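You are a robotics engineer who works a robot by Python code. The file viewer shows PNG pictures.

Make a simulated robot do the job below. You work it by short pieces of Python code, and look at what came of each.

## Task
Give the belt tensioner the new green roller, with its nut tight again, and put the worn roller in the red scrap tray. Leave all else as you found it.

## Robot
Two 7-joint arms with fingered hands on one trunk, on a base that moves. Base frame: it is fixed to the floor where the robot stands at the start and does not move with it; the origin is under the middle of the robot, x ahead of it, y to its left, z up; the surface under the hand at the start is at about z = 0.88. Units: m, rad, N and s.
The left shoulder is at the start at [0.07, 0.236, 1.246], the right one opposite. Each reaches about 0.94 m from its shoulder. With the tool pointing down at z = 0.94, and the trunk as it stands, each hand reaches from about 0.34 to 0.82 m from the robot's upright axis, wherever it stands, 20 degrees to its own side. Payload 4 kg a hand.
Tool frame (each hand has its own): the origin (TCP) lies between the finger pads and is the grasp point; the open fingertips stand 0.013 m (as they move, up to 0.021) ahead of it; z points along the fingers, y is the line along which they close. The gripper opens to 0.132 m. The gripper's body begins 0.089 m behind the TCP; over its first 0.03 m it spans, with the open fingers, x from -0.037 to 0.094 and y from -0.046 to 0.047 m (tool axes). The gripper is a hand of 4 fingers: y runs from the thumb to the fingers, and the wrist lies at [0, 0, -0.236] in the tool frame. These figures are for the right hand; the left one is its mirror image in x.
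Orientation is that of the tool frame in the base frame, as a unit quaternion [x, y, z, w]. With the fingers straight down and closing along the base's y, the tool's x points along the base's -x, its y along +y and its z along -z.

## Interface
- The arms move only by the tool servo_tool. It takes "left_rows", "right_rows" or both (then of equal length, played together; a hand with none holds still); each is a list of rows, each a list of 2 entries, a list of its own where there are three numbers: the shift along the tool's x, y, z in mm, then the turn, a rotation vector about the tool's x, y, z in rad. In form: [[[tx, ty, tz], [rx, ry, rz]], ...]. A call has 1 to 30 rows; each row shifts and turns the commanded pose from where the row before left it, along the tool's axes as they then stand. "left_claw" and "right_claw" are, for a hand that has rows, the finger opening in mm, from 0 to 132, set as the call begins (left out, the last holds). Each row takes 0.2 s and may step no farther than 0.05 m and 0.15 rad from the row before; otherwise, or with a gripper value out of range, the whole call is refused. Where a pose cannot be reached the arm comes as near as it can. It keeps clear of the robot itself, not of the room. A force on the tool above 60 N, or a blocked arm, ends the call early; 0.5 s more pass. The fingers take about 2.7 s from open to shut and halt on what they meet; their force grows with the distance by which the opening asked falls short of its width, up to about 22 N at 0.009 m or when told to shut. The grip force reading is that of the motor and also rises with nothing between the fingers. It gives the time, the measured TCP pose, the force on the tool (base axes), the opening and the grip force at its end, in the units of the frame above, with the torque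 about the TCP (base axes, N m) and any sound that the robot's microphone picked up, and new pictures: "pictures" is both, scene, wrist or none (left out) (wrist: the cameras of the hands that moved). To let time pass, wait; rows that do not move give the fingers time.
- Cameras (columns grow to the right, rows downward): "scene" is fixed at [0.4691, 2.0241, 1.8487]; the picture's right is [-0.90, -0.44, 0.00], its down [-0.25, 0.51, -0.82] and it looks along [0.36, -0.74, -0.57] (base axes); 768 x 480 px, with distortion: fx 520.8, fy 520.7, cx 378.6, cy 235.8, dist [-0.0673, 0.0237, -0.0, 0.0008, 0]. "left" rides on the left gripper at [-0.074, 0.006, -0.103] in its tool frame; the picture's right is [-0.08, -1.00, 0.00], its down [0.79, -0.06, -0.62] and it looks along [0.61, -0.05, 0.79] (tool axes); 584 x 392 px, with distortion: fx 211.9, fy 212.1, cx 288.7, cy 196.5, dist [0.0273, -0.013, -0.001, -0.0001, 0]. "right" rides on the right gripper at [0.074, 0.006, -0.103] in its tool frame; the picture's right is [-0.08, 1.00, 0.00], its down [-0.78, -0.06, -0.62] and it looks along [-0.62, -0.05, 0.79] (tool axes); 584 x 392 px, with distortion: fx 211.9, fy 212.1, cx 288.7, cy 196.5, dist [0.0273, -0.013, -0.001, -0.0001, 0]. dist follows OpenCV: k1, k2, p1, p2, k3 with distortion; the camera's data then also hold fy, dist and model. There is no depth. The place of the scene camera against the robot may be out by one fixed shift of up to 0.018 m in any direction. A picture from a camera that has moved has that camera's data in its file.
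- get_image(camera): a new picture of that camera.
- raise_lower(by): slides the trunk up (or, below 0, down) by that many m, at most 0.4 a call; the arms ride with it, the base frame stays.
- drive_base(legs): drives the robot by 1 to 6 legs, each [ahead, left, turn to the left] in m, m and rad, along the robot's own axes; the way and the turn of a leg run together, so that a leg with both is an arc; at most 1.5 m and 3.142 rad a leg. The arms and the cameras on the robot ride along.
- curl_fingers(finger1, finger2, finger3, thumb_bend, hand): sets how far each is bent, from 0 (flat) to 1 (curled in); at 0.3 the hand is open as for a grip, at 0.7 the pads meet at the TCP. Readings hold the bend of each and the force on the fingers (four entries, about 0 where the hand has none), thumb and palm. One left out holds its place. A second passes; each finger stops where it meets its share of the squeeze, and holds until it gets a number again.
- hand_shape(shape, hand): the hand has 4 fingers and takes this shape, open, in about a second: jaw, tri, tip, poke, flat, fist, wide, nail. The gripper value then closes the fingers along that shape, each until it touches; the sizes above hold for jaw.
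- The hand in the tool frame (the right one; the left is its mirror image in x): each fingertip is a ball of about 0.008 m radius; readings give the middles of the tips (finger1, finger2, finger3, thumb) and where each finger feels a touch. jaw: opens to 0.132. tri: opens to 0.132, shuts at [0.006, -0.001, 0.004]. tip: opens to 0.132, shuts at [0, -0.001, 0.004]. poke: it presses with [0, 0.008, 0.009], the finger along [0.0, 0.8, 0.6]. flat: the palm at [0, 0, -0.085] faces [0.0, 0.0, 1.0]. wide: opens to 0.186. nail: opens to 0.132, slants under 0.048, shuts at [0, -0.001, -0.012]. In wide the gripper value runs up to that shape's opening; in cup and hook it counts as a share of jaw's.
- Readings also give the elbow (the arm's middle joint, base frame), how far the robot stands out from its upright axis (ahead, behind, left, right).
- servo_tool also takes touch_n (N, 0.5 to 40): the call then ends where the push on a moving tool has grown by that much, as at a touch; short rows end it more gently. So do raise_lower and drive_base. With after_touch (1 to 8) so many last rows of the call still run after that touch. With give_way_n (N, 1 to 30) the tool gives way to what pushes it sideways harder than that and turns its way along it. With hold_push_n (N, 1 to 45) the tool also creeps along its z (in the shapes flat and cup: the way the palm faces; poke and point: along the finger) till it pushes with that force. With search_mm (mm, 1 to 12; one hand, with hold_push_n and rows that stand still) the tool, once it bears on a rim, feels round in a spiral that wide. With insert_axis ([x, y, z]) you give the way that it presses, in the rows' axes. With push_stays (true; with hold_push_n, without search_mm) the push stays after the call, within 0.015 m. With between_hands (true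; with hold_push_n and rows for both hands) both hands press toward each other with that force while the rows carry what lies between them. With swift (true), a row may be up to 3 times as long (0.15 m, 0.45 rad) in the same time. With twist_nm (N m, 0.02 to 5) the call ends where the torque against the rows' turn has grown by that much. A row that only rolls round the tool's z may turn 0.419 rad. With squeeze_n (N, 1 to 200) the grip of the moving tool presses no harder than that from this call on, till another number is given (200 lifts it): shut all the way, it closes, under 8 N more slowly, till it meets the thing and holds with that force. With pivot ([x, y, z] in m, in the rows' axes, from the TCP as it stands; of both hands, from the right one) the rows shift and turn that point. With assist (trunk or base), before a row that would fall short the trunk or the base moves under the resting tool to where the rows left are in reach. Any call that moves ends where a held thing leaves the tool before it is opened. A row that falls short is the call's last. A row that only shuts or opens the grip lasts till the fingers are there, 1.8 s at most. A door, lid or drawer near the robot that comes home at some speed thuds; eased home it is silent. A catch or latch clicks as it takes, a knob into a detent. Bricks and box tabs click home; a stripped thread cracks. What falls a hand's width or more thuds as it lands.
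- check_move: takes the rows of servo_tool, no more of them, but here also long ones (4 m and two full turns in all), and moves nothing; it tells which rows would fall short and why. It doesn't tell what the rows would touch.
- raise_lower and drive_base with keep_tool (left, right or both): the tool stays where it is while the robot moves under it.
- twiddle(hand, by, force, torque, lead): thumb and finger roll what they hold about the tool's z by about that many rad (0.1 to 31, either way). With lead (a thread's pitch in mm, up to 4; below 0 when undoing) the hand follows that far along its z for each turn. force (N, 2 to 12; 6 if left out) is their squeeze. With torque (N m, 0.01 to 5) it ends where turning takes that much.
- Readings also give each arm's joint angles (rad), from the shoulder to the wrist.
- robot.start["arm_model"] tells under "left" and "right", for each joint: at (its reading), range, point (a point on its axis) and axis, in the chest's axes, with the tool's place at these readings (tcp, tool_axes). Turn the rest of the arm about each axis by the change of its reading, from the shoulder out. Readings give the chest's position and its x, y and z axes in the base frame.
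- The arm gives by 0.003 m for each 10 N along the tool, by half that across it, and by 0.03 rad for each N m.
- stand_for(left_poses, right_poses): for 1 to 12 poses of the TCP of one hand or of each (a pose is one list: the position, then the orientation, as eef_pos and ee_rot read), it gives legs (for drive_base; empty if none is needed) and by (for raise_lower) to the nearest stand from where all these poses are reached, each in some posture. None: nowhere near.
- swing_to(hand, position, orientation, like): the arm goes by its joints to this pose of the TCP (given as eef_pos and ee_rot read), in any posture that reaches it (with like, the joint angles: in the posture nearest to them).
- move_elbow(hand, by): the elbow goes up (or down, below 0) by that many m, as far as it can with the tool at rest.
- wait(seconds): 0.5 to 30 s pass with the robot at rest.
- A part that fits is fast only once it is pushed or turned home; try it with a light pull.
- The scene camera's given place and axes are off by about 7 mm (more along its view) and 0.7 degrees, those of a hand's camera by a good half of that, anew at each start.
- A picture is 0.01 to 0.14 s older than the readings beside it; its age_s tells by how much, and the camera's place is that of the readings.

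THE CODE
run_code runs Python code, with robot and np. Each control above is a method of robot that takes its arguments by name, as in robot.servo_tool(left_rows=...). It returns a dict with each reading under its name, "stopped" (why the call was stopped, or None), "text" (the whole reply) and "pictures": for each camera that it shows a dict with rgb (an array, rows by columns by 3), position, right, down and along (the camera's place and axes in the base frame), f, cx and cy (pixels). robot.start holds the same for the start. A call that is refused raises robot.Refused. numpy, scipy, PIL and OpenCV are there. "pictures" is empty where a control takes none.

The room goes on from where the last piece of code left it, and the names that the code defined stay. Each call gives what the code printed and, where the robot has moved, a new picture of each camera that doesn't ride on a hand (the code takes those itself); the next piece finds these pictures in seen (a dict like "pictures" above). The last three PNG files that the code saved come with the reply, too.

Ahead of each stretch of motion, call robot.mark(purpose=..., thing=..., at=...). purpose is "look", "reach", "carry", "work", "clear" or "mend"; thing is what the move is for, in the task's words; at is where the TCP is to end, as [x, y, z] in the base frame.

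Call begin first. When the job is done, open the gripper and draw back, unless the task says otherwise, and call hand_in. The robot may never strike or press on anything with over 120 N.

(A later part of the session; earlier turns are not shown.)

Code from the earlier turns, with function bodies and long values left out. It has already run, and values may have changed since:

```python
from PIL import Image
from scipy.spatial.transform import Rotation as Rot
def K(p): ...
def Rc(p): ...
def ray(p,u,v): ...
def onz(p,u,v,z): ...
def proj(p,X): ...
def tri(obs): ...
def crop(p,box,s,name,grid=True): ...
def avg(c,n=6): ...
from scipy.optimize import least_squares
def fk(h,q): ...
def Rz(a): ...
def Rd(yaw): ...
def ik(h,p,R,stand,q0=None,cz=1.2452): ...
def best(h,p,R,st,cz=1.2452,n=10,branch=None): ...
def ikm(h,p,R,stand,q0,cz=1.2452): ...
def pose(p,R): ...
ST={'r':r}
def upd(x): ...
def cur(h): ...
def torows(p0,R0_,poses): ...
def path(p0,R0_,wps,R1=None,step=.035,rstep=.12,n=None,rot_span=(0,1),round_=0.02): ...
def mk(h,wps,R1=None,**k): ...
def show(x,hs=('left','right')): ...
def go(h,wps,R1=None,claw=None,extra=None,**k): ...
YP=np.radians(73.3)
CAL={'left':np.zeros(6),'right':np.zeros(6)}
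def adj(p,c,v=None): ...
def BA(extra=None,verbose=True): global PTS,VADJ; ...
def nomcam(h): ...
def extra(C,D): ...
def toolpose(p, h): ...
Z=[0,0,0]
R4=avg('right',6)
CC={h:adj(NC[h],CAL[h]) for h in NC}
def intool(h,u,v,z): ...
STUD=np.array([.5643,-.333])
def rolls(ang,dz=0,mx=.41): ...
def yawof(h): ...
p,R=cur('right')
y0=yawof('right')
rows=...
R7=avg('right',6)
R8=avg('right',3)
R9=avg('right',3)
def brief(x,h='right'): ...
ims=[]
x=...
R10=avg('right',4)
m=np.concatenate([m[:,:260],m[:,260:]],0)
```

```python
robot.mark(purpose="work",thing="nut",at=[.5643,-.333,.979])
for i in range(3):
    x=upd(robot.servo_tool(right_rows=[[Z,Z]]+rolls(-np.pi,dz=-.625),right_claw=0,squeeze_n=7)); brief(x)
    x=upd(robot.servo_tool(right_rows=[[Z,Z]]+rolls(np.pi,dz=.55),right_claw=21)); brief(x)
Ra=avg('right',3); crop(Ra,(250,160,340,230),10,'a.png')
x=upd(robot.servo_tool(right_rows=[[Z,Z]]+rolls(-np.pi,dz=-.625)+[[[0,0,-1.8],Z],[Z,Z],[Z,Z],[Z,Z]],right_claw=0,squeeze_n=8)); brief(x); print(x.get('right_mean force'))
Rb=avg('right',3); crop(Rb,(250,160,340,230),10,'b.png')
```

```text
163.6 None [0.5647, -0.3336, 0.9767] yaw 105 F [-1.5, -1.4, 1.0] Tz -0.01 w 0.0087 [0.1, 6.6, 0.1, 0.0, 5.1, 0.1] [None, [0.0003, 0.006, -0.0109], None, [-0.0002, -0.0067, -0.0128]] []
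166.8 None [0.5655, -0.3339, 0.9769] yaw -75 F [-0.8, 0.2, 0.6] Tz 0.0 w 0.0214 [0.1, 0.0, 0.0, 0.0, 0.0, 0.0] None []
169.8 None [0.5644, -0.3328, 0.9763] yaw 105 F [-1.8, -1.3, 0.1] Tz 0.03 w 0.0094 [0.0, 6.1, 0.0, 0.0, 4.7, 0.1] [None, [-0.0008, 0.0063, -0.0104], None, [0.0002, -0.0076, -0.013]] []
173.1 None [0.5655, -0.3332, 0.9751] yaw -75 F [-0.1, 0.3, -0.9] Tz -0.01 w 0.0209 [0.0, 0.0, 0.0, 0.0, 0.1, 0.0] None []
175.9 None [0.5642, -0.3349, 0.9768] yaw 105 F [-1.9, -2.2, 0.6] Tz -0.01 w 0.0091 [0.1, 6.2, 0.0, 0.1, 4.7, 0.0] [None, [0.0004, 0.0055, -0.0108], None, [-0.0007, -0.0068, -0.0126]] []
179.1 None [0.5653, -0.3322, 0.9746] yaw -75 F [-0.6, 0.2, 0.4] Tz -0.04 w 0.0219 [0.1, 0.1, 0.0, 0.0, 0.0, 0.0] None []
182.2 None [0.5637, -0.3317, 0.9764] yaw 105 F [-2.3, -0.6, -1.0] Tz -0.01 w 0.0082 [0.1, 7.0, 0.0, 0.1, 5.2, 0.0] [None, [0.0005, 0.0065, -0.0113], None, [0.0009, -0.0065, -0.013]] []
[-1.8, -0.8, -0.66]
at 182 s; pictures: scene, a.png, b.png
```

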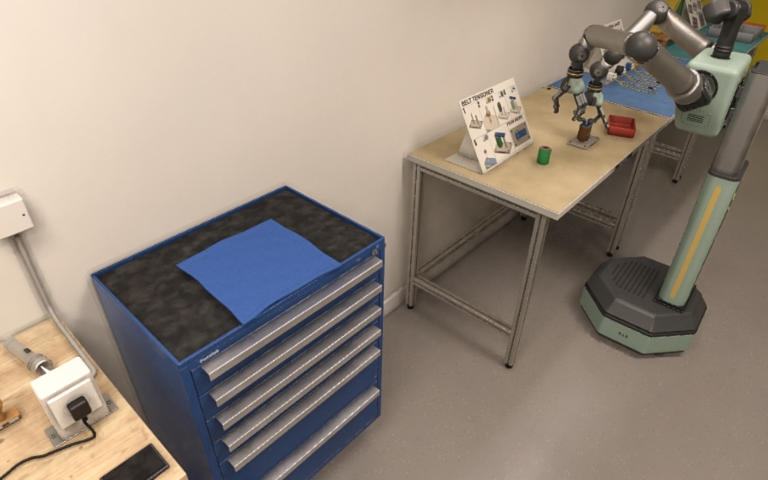

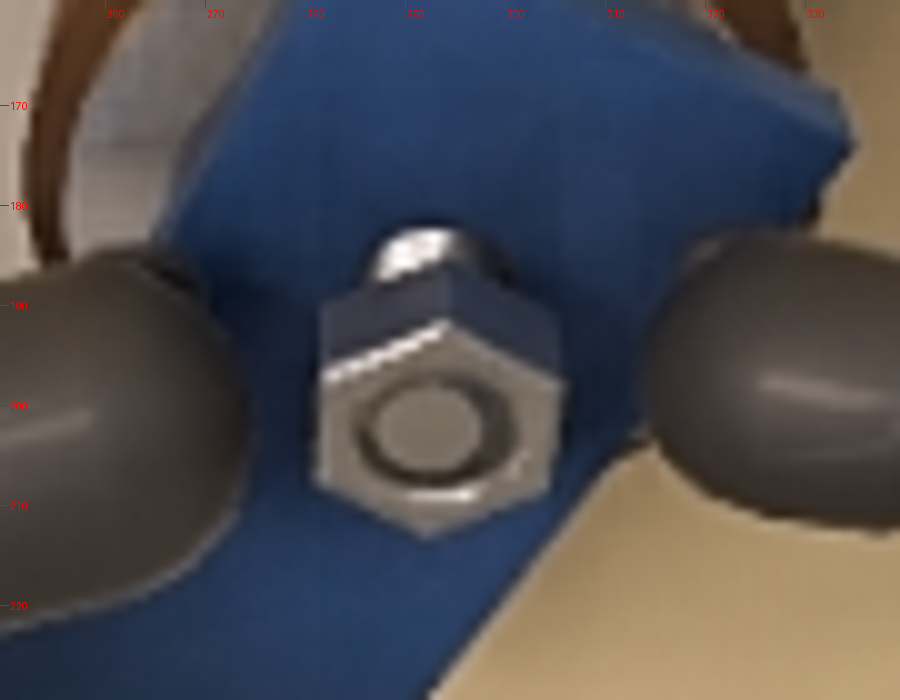

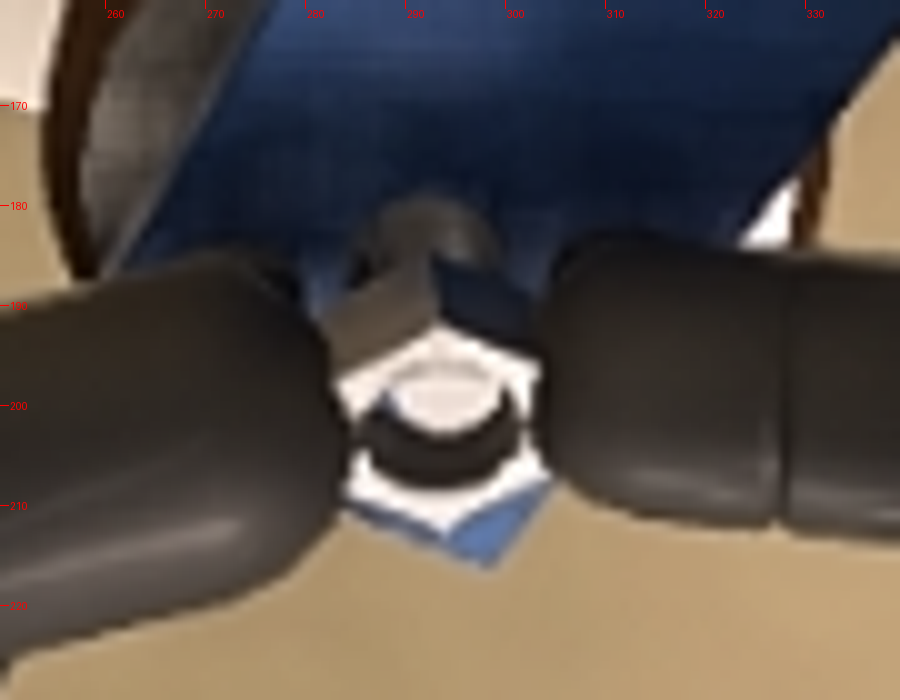

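```python
robot.mark(purpose="carry",thing="nut",at=[.5643,-.333,1.0])
x=upd(robot.servo_tool(right_rows=[[[0,0,-3],Z],[[0,0,-5],Z],[[0,0,-7],Z],[[0,0,-7],Z]])); show(x,('right',))
Rn=avg('right',6); rn=ST['r']; crop(Rn,(250,140,340,230),10,'a.png'); crop(Rn,(0,0,584,392),2.5,'r.png')
```

```text
t 183.5 stopped: None
right [0.5637, -0.3333, 1.001] yaw 105.0 z [ 0. -0. -1.] F [0.7, 0.4, -0.3] T [0.0, 0.01, 0.01] w 0.0083 gf 7.8 ff [0.1, 4.9, 0.1, 0.0, 4.9, 0.1] q [2.234, -0.157, -2.14, 1.66, -0.833, 0.592, -0.229]
  > right_touch: [-, [-0.0001, 0.003, -0.0128], -, [0.0001, -0.0099, -0.0125]]
  > right joints allow a turn about the tool's z of: [3.491, -1.396]
at 183 s; pictures: scene, a.png, r.png
```

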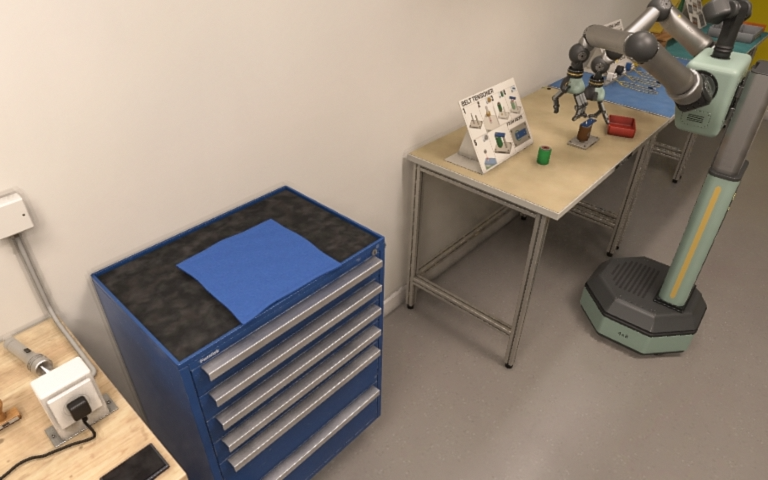

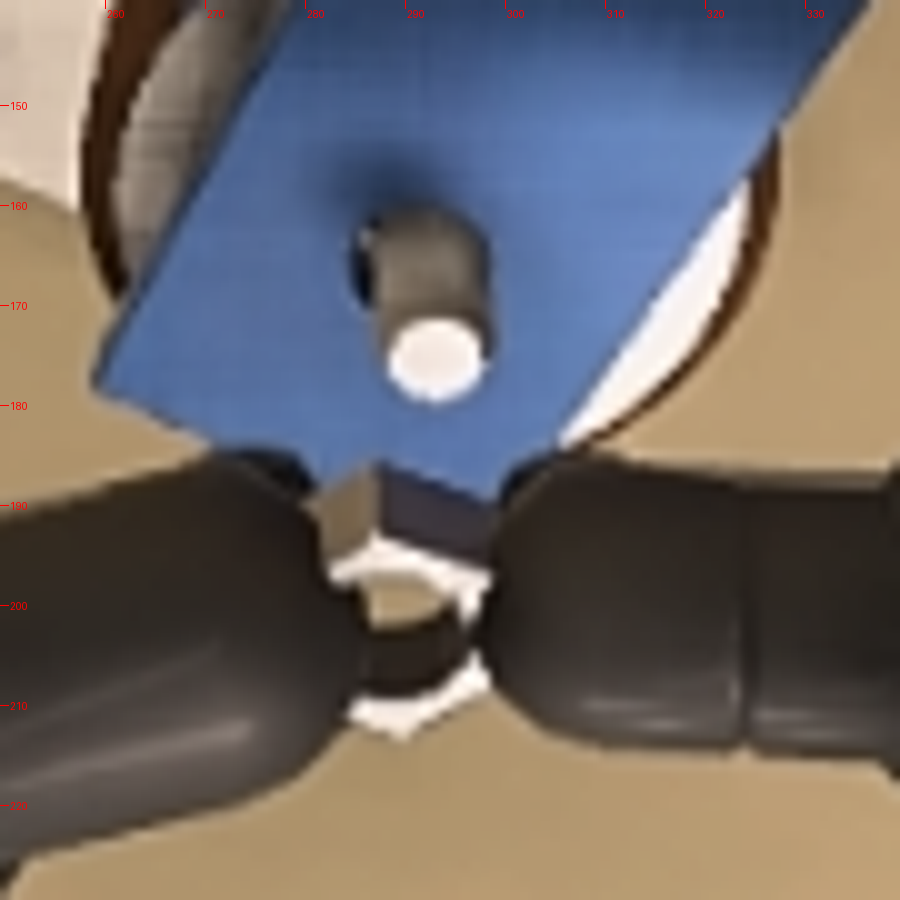

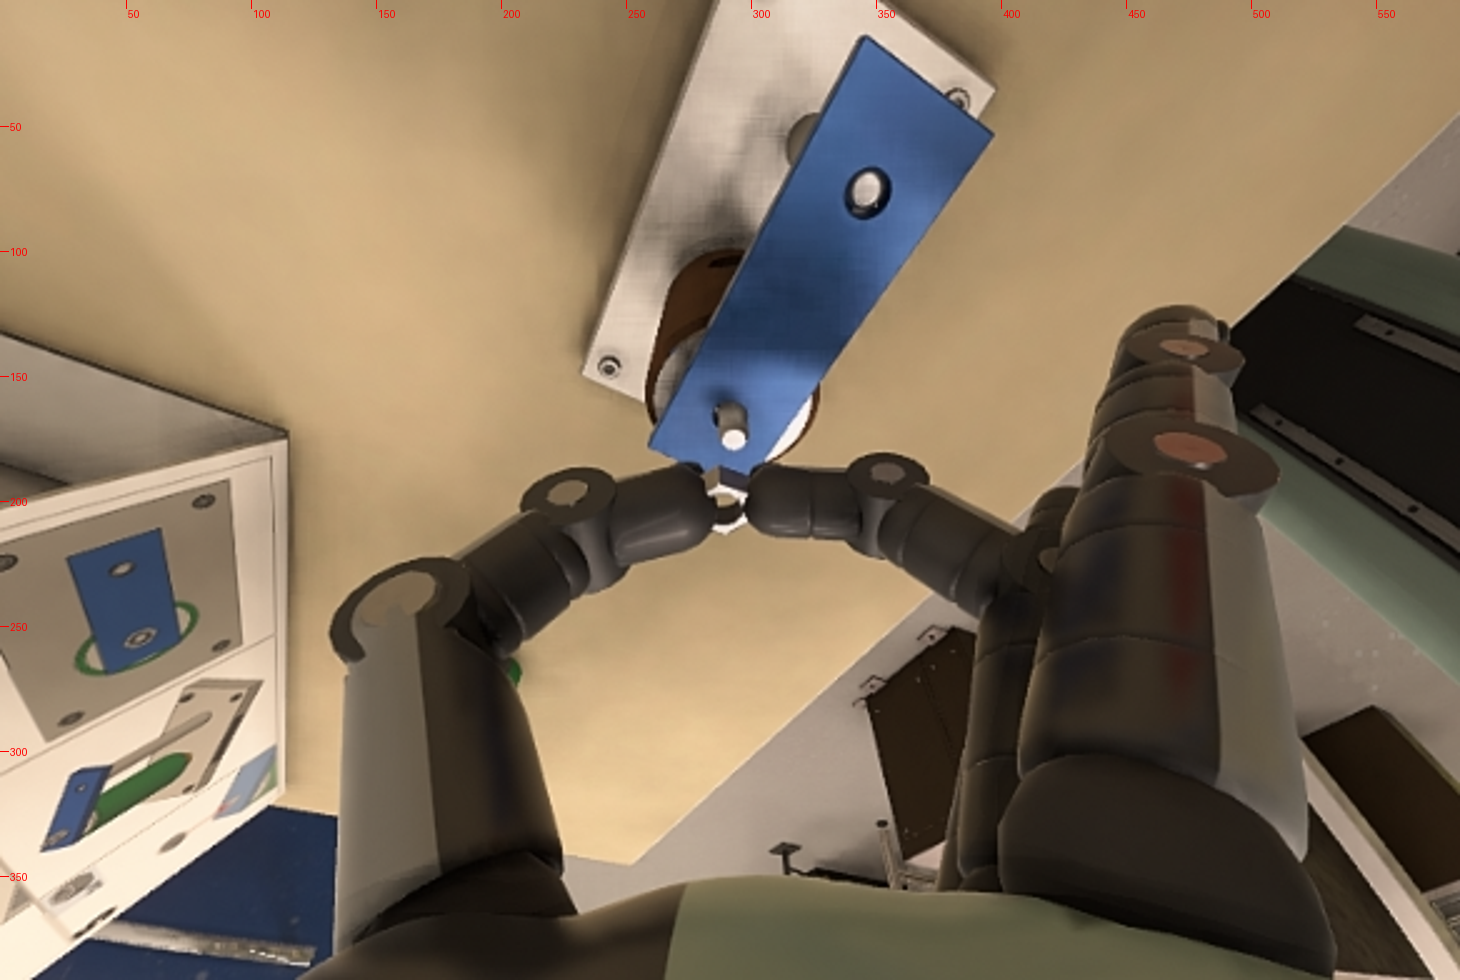

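```python
def both(lw,lR,rw,rR,n,**k):
    pl,Rl=cur('left');pr,Rr=cur('right')
    return torows(pl,Rl,path(pl,Rl,lw,lR,n=n,round_=.04)),torows(pr,Rr,path(pr,Rr,rw,rR,n=n,round_=.04))
PC=np.array([.5559,-.362,.976])
PARK=np.array([.52,-.76,1.08])
lr,rr=both([[PC[0],PC[1],1.06],[PC[0],PC[1],1.012]],Rd(YP),[[.5643,-.35,1.05],PARK],Rd(np.radians(105)),15)
print(robot.check_move(left_rows=lr,right_rows=rr)['text'])
```

```text
every row is in reach
left fingertips at the last pose, as now bent (base frame): [[0.522, -0.329, 1.007], [0.516, -0.351, 1.007], [0.509, -0.373, 1.007], [0.599, -0.376, 1.009]]
right fingertips at the last pose, as now bent (base frame): [[0.44, -0.804, 1.08], [0.51, -0.761, 1.093], [0.432, -0.758, 1.078], [0.533, -0.755, 1.093]]
at 183 s; pictures: scene
```

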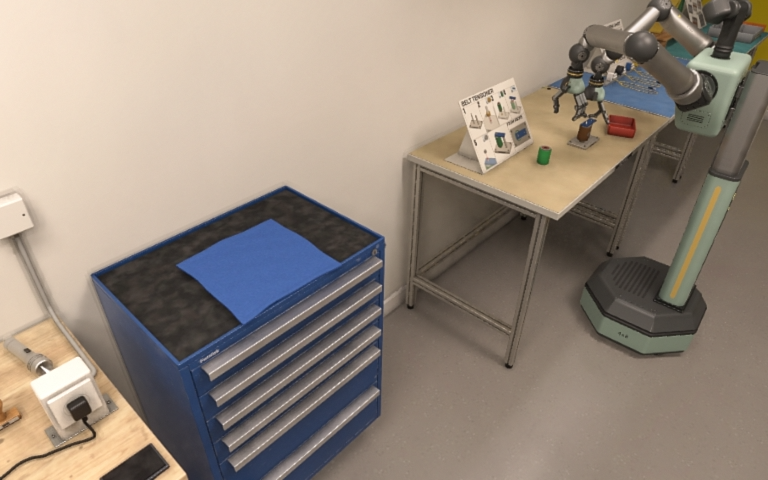

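```python
robot.mark(purpose="reach",thing="blue plate of the belt tensioner",at=[.5559,-.362,1.012])
x=upd(robot.hand_shape(shape='nail',hand='left'))
lr,rr=both([[PC[0],PC[1],1.06],[PC[0],PC[1],1.012]],Rd(YP),[[.5643,-.35,1.05],PARK],Rd(np.radians(105)),15)
x=upd(robot.servo_tool(left_rows=lr,right_rows=rr,left_claw=43)); show(x); print(x['left_fingertips'],x['right_bend'],x['left_bend'])
L5=avg('left',6); l5=ST['r']; crop(L5,(0,0,584,392),2.5,'l.png'); crop(L5,(210,60,370,240),6,'a.png')
crop(avg('right',3),(250,160,340,230),8,'b.png')
```

```text
t 188.6 stopped: None
left [0.5564, -0.3652, 1.0116] yaw 73.2 z [-0.0056  0.0008 -1.    ] F [-0.5, -0.3, -0.2] T [-0.02, 0.03, -0.02] w 0.0414 gf 0.2 ff [0.0, 0.0, 0.0, 0.0, 0.0, 0.0] q [2.161, 0.323, -2.037, 1.967, -1.115, 0.415, -0.009]
right [0.5205, -0.7595, 1.0794] yaw 105.0 z [ 0.004  0.002 -1.   ] F [-0.4, 0.7, -0.5] T [0.0, -0.01, 0.0] w 0.0071 gf 8.3 ff [0.0, 4.5, 0.1, 0.0, 4.9, 0.1] q [2.454, 0.752, -2.424, 1.787, -1.265, 0.546, -1.229]
  > right_touch: [-, [-0.0007, 0.0035, -0.011], -, [0.0004, -0.0087, -0.0131]]
  > left joints allow a turn about the tool's z of: [3.142, -2.967]
  > right joints allow a turn about the tool's z of: [4.189, -1.745]
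[[-0.0228, 0.1019, -0.0124], [0.0006, 0.0288, -0.011], [0.0228, 0.1029, -0.0129], [0.0, -0.032, -0.012]] [0.15, 0.74, 0.18, 0.9] [0.0, 0.61, 0.0, 0.42]
at 189 s; pictures: scene, l.png, a.png, b.png
```

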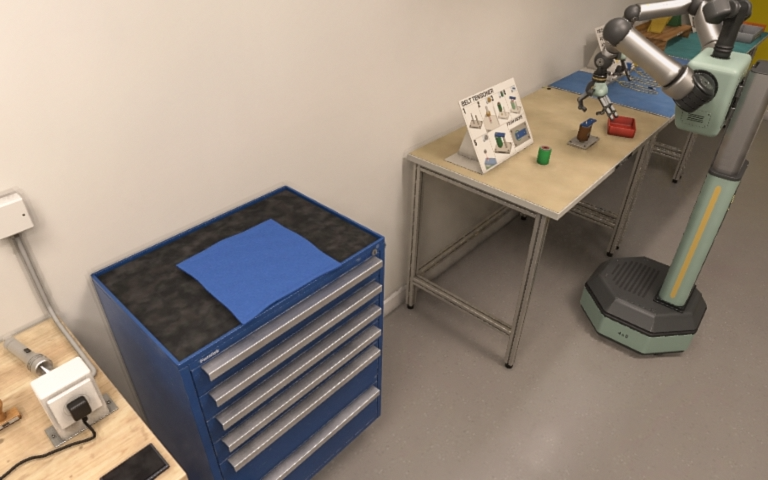

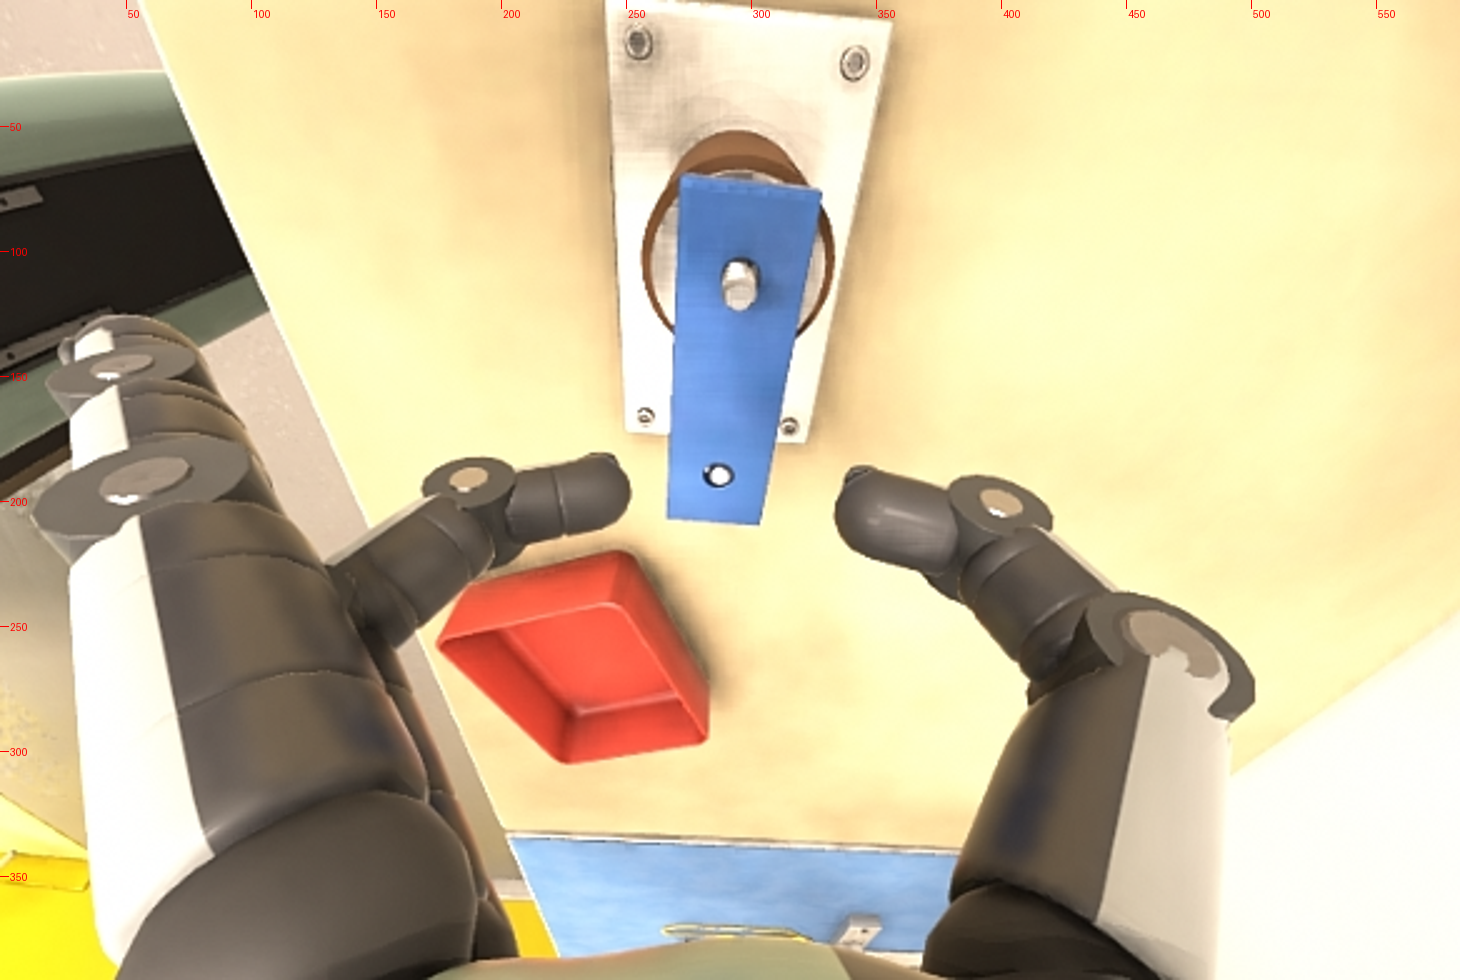

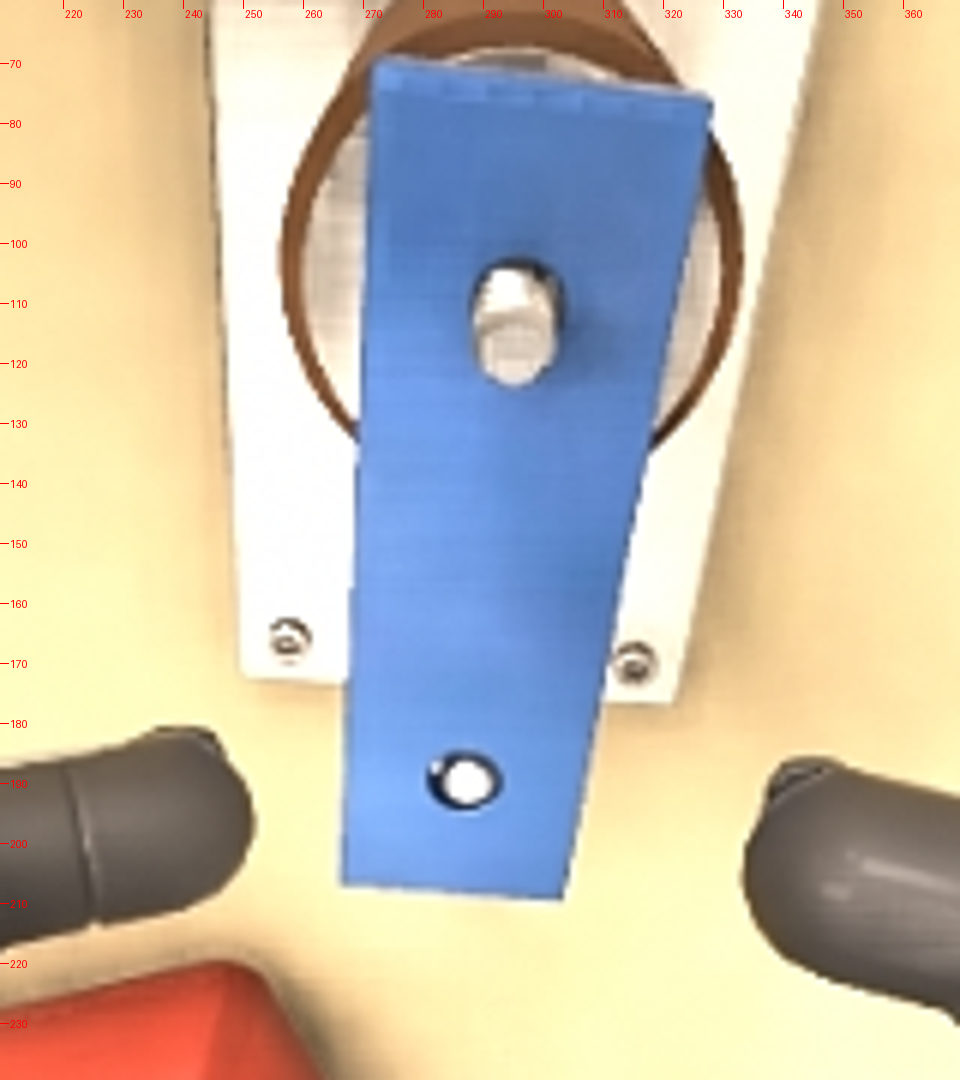

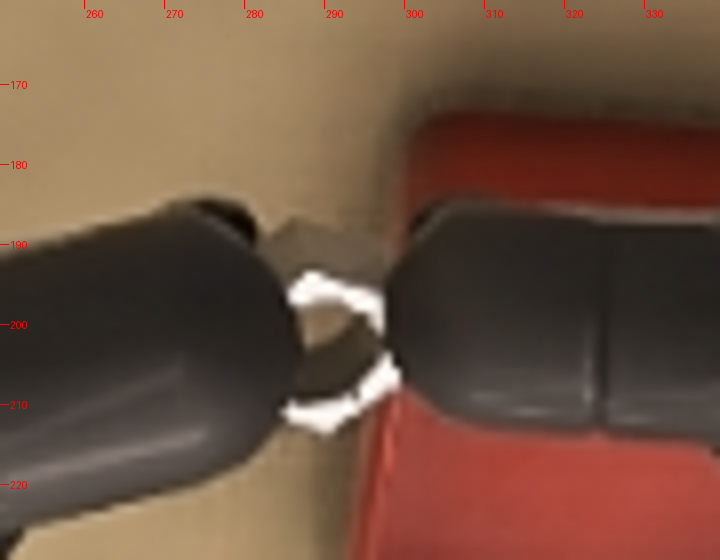

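```python
crop(L5,(235,0,365,100),9,'a.png')
def pnp(h,p,obs,prior=True):
    q0=adj(p,CAL[h]); ks=list(obs)
    def f(v):
        return np.r_[((proj(adj(q0,np.zeros(6),v),[PTS[k] for k in ks])-np.array([obs[k] for k in ks]))/.4).ravel(),v[:3]/.001,v[3:]/.002]
    s=least_squares(f,np.zeros(6),x_scale=1e-3); print('pnp',s.x,'res',np.abs(s.fun[:-6]*.4).max()); return adj(q0,np.zeros(6),s.x)
Q5=pnp('left',L5,{'sNR':(257.6,165.9),'sFR':(315.2,170),'cNR':(249.4,172.3),'cFR':(322.2,176.7),'sNL':(254.8,16.6),'sFL':(341.3,25),'stud':(294.9,117.6)})
p_,R_=toolpose(Q5,'left'); print(p_,R_[:,2])
for nm,uv in dict(pNL=(271,71.8),pFL=(328.2,78.3),pNR=(266.2,206.8),pFR=(303.3,209.3),hole2=(286.6,189.5),pin=(287.2,189.7),hole1=(295.5,111.5)).items():
    X=onz(Q5,*uv,.975); print(nm,X,R_.T@(X-p_))
# thickness from R4 (near long edge: top edge v=166.0, bottom v=161.3 at u~300)
Q4=adj(R4,CAL['right'])
o,d=ray(CC['right'],300,165.6); top=onz(CC['right'],300,165.6,-.0025); o,d=ray(CC['right'],299.6,160.6); print('thick',top,o+d*(top[0]-o[0])/d[0])
```

```text
pnp [ 0.0006  0.0021 -0.0009 -0.0002 -0.0012  0.0011] res 0.6288056014494146
[ 0.5566 -0.364   1.0117] [-0.0045  0.0018 -1.    ]
pNL [ 0.556  -0.3103  0.975 ] [-0.0513  0.0158  0.0368]
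pFL [ 0.5866 -0.3201  0.975 ] [-0.0507 -0.0163  0.0366]
pNR [ 0.5263 -0.4047  0.975 ] [0.0477 0.0171 0.0367]
pFR [ 0.5565 -0.4138  0.975 ] [ 0.0477 -0.0144  0.0366]
hole2 [ 0.5471 -0.3905  0.975 ] [0.0282 0.0013 0.0367]
pin [ 0.5475 -0.3908  0.975 ] [0.0283 0.0008 0.0366]
hole1 [ 0.5653 -0.3338  0.975 ] [-0.0315  0.0002  0.0367]
thick [ 0.0162  0.0053 -0.0025] [0.0162 0.0053 0.0031]
at 189 s; pictures: a.png
```

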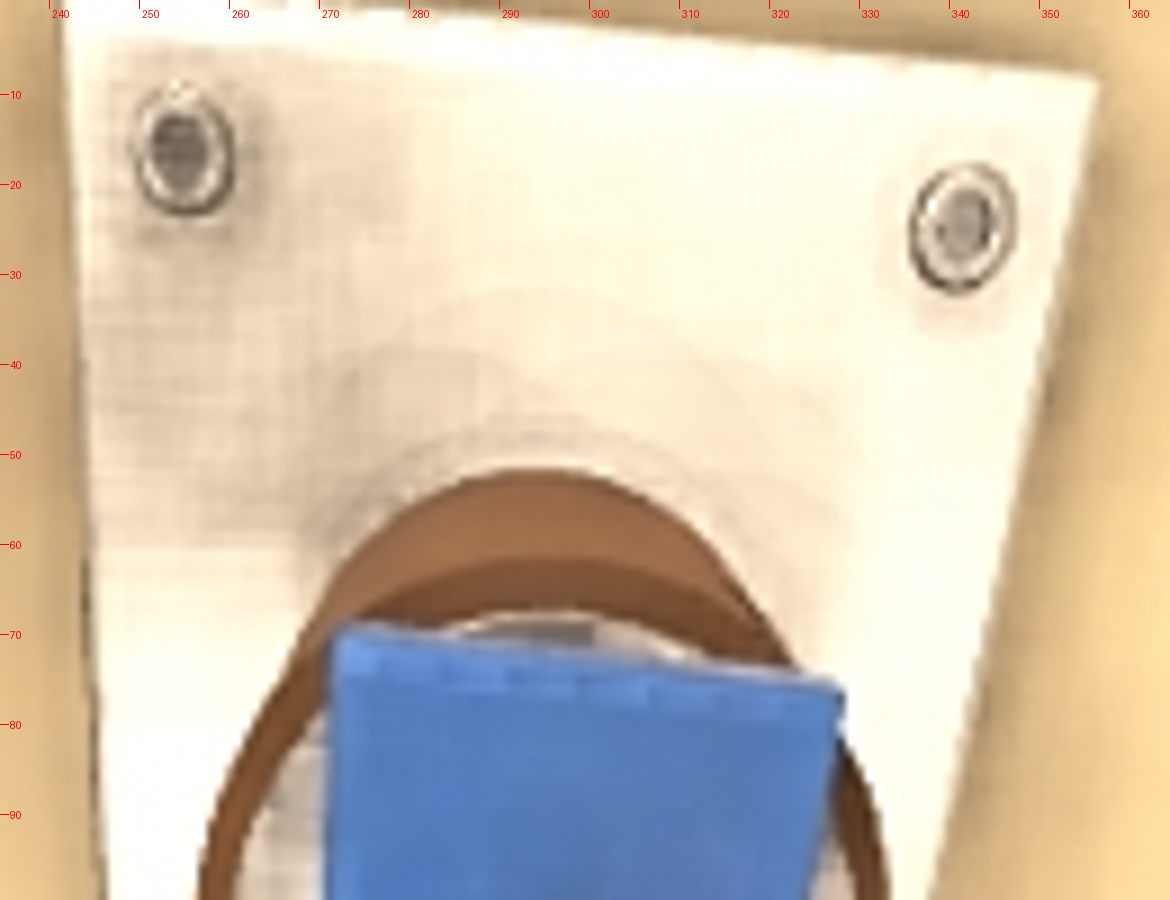

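```python
robot.mark(purpose="reach",thing="blue plate of the belt tensioner",at=[.5559,-.362,.9645])
tgt=p_+R_@np.array([-.0017,.0026,0]); tgt[2]=.975-.0105
Rt=Rd(YP-0.016)
rows=torows(p_,R_,path(p_,R_,[[tgt[0],tgt[1],.995],tgt],Rt,n=5,rot_span=(0,.5)))
x=upd(robot.servo_tool(left_rows=rows)); show(x,('left',))
crop(avg('left',3),(210,80,370,260),6,'a.png')
x=upd(robot.servo_tool(left_rows=[[Z,Z],[Z,Z],[Z,Z]],left_claw=24,squeeze_n=11)); show(x,('left',)); print(x['left_fingertips'],x['left_bend'])
L6=avg('left',5); l6=ST['r']; crop(L6,(210,80,370,260),6,'b.png')
```

```text
t 190.0 stopped: None
left [0.5555, -0.3625, 0.9641] yaw 72.3 z [ 0.0044  0.0007 -1.    ] F [0.9, -0.5, -0.6] T [-0.05, -0.02, -0.04] w 0.0414 gf 0.0 ff [0.0, 0.0, 0.1, 0.1, 0.1, 0.0] q [2.084, 0.302, -2.094, 1.976, -1.058, 0.305, -0.007]
  > right_touch: [-, [-0.0012, 0.004, -0.0035], -, [-0.0002, -0.0069, -0.008]]
  > left joints allow a turn about the tool's z of: [3.142, -2.967]
t 191.9 stopped: None
left [0.5564, -0.3629, 0.9647] yaw 72.3 z [ 0.0056 -0.0009 -1.    ] F [-1.8, 0.8, 0.8] T [-0.03, -0.02, 0.05] w 0.0261 gf 7.0 ff [0.0, 7.8, 0.0, 0.0, 6.6, 0.1] q [2.084, 0.302, -2.093, 1.977, -1.058, 0.305, -0.007]
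  > left_mean force: [-0.73, 0.27, 0.3]
  > left_touch: [-, [0.0001, 0.0151, -0.0111], -, [-0.0001, -0.017, -0.0095]]
  > right_mean force: [-0.05, -0.06, 0.02]
  > right_touch: [-, [-0.0017, 0.0036, -0.0038], -, [-0.0001, -0.0074, -0.0073]]
  > left joints allow a turn about the tool's z of: [3.142, -2.967]
[[-0.0233, 0.0874, -0.001], [0.0007, 0.0201, -0.0115], [0.0225, 0.0882, -0.0007], [-0.0001, -0.0242, -0.0135]] [0.16, 0.68, 0.16, 0.5]
at 192 s; pictures: scene, a.png, b.png
```

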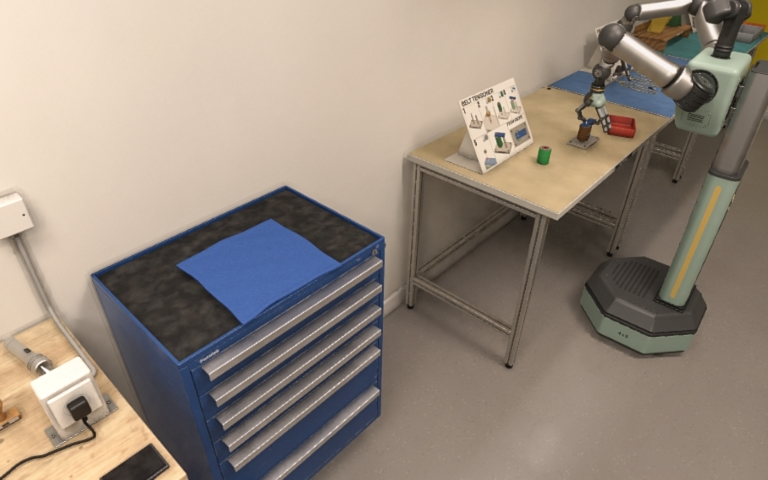

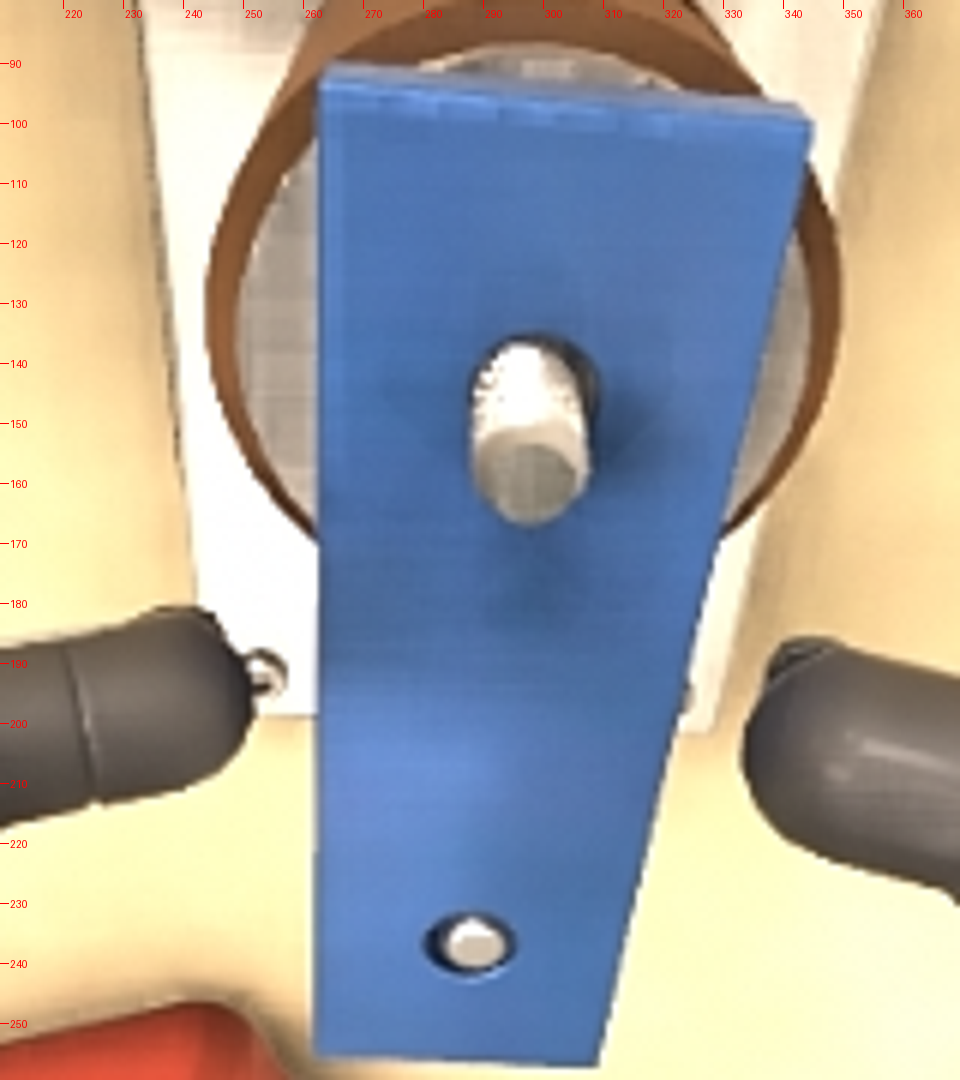

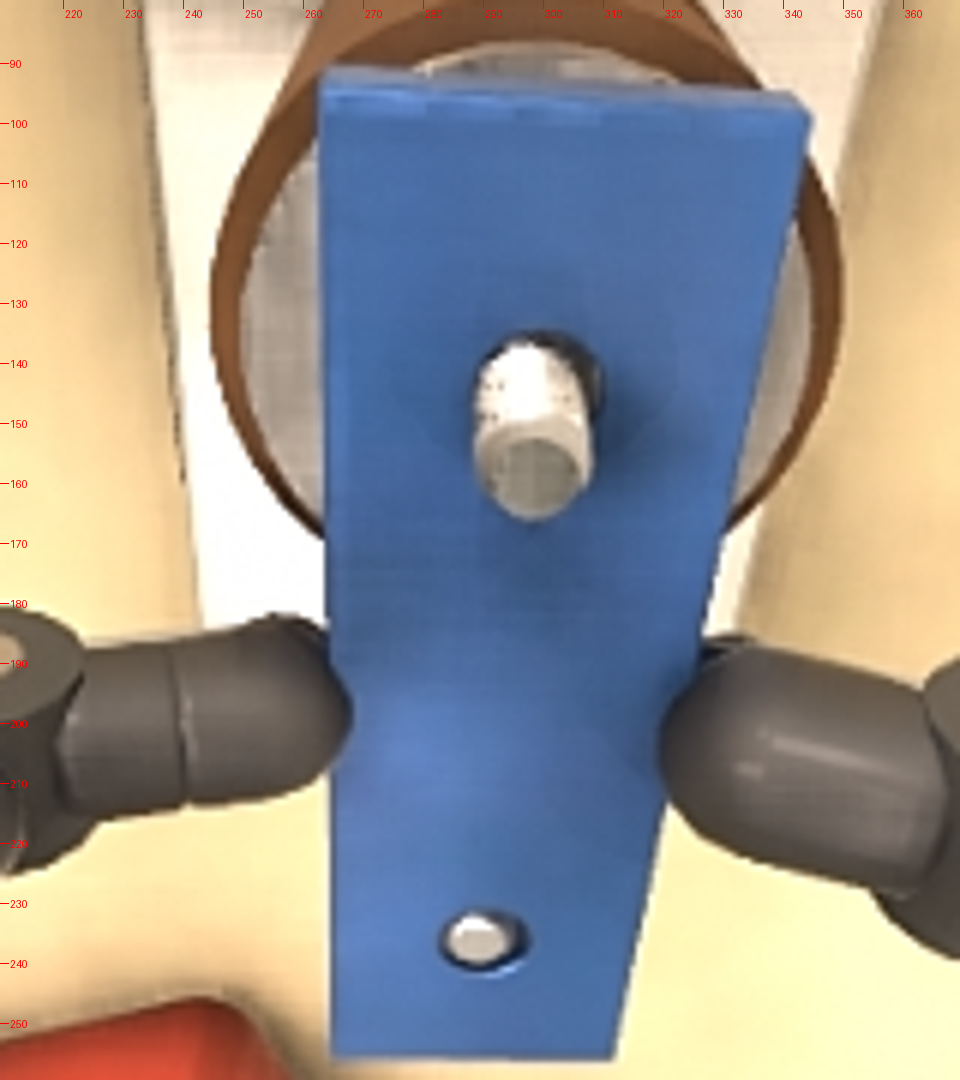

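```python
Rn2=avg('right',3); crop(Rn2,(255,165,325,225),14,'a.png'); crop(Rn2,(0,0,584,392),2.5,'r.png')
print(ST['r']['right_grip_width'],ST['r']['right_finger forces'],ST['r']['right_fingertips'],ST['r']['right_bend'])
```

```text
0.0036 [0.0, 6.7, 0.0, 0.1, 8.5, 0.1] [[0.0225, 0.0881, 0.0005], [0.0, 0.0083, -0.011], [-0.0228, 0.0845, 0.0022], [0.0002, -0.0125, -0.0134]] [0.15, 0.74, 0.18, 0.9]
at 192 s; pictures: a.png, r.png
```

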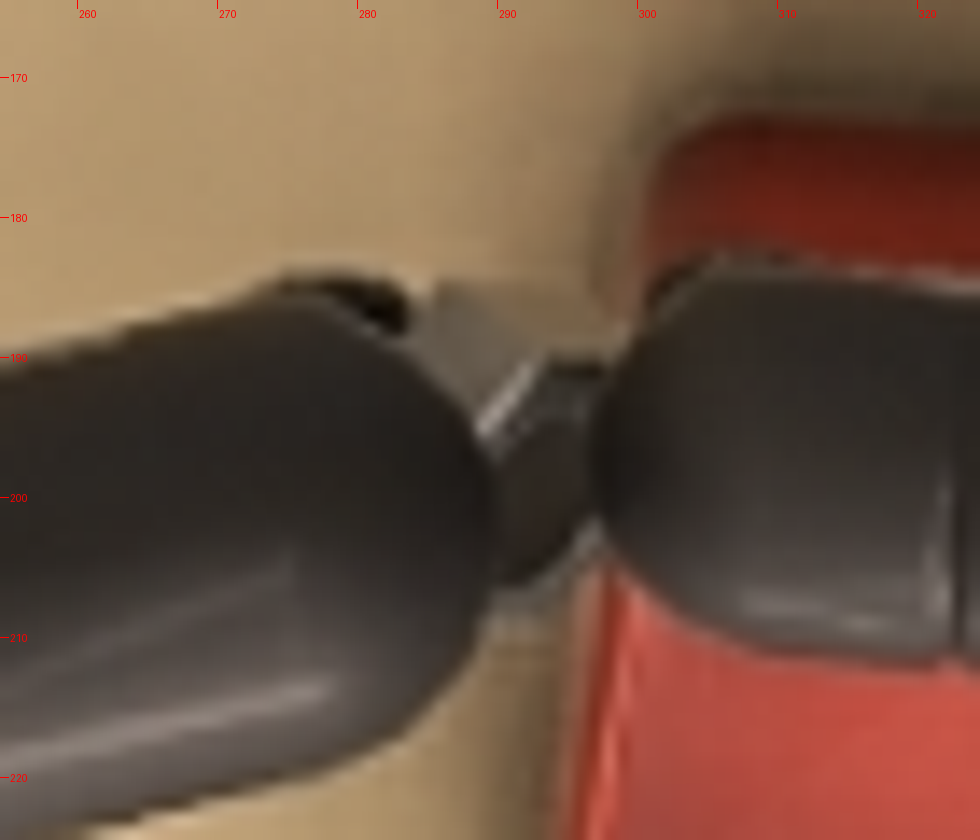

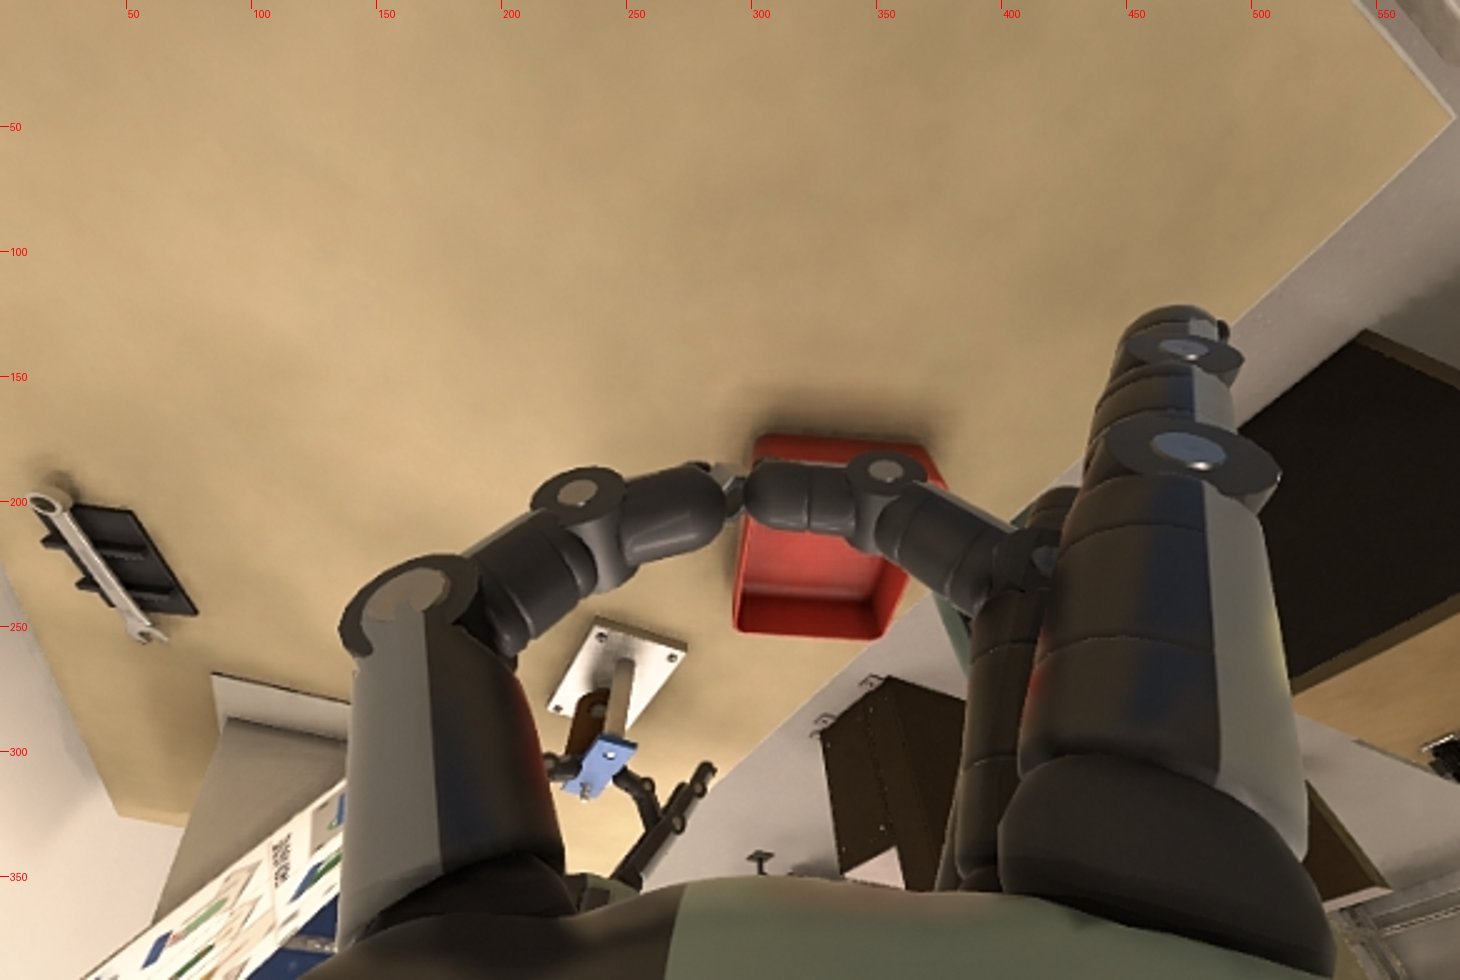

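```python
robot.mark(purpose="mend",thing="nut",at=[.62,-.68,.88])
x=go('right',[[.62,-.68,.93],[.62,-.68,.893]],Rd(np.radians(105)),n=7,round_=.03)
crop(avg('right',1),(255,165,325,225),14,'a.png'); print(x['right_fingertips'])
```

```text
t 193.8 stopped: None
right [0.6212, -0.6821, 0.8913] yaw 104.4 z [-0.004  -0.0019 -1.    ] F [0.1, 0.0, 0.8] T [-0.02, -0.01, -0.02] w 0.0036 gf 7.8 ff [0.1, 7.2, 0.0, 0.1, 7.9, 0.0] q [1.864, 0.49, -2.22, 1.456, -1.096, 0.307, -1.115]
  > left_touch: [-, [0.0001, 0.0157, -0.0107], -, [0.0002, -0.0164, -0.0095]]
  > right_touch: [-, [0.0005, 0.0038, -0.0039], -, [0.0001, -0.0064, -0.009]]
  > right joints allow a turn about the tool's z of: [4.189, -1.92]
[[0.0225, 0.0881, 0.0005], [0.0, 0.0083, -0.011], [-0.0228, 0.0845, 0.0022], [0.0002, -0.0125, -0.0134]]
at 194 s; pictures: scene, a.png
```

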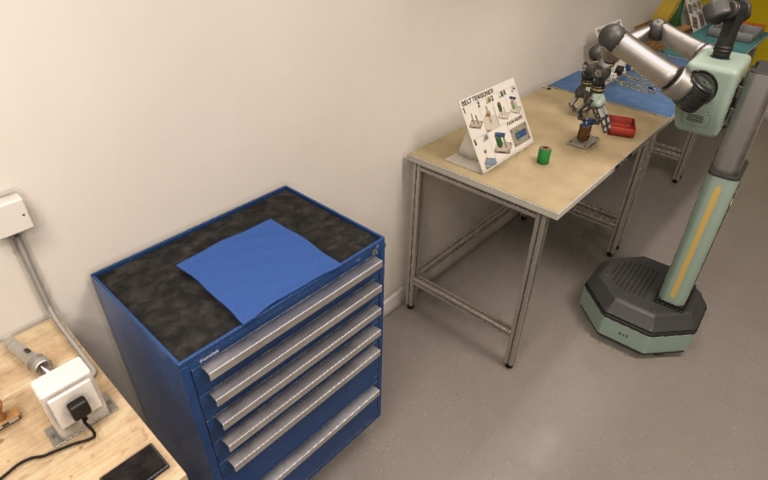

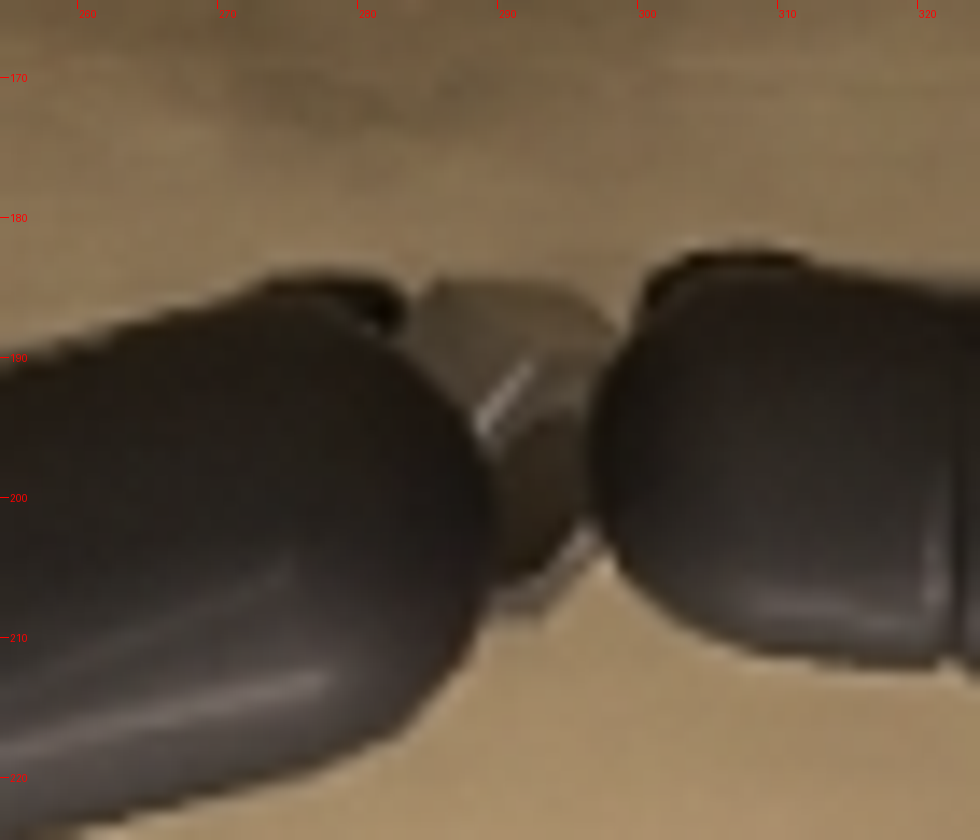

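```python
x=upd(robot.servo_tool(right_rows=[[[0,0,2],Z]]*3+[[[0,0,1.2],Z]]*6,touch_n=7)); show(x,('right',)); print(x['right_fingertips'],x['right_bend'])
crop(avg('right',2),(255,165,325,225),14,'a.png')
```

```text
t 195.8 stopped: stopped in row 7 (right hand): the force on the tool changed by as much as was asked; the commanded pose now lies on the row's line, as far along as the tool got
right [0.6197, -0.6821, 0.8862] yaw 104.5 z [-0.0096 -0.0027 -1.    ] F [0.7, -0.3, 3.8] T [0.01, 0.27, 0.0] w 0.0037 gf 8.0 ff [0.1, 7.7, 3.1, 0.1, 6.6, 0.0] q [1.852, 0.487, -2.22, 1.449, -1.094, 0.307, -1.117]
  > left_touch: [-, [-0.0005, 0.0148, -0.0106], -, [0.0, -0.0169, -0.011]]
  > right_touch: [-, [-0.0011, 0.0048, -0.0047], [-0.0237, 0.0852, 0.0082], [-0.0001, -0.0078, -0.0105]]
  > right joints allow a turn about the tool's z of: [4.189, -1.92]
  > stopped in row 7 (right hand): the force on the tool changed by as much as was asked; the commanded pose now lies on the row's line, as far along as the tool got
[[0.0231, 0.0883, -0.0005], [-0.0001, 0.0095, -0.0109], [-0.0232, 0.0846, 0.0018], [0.0002, -0.0125, -0.0134]] [0.15, 0.74, 0.17, 0.89]
at 196 s; pictures: scene, a.png
```

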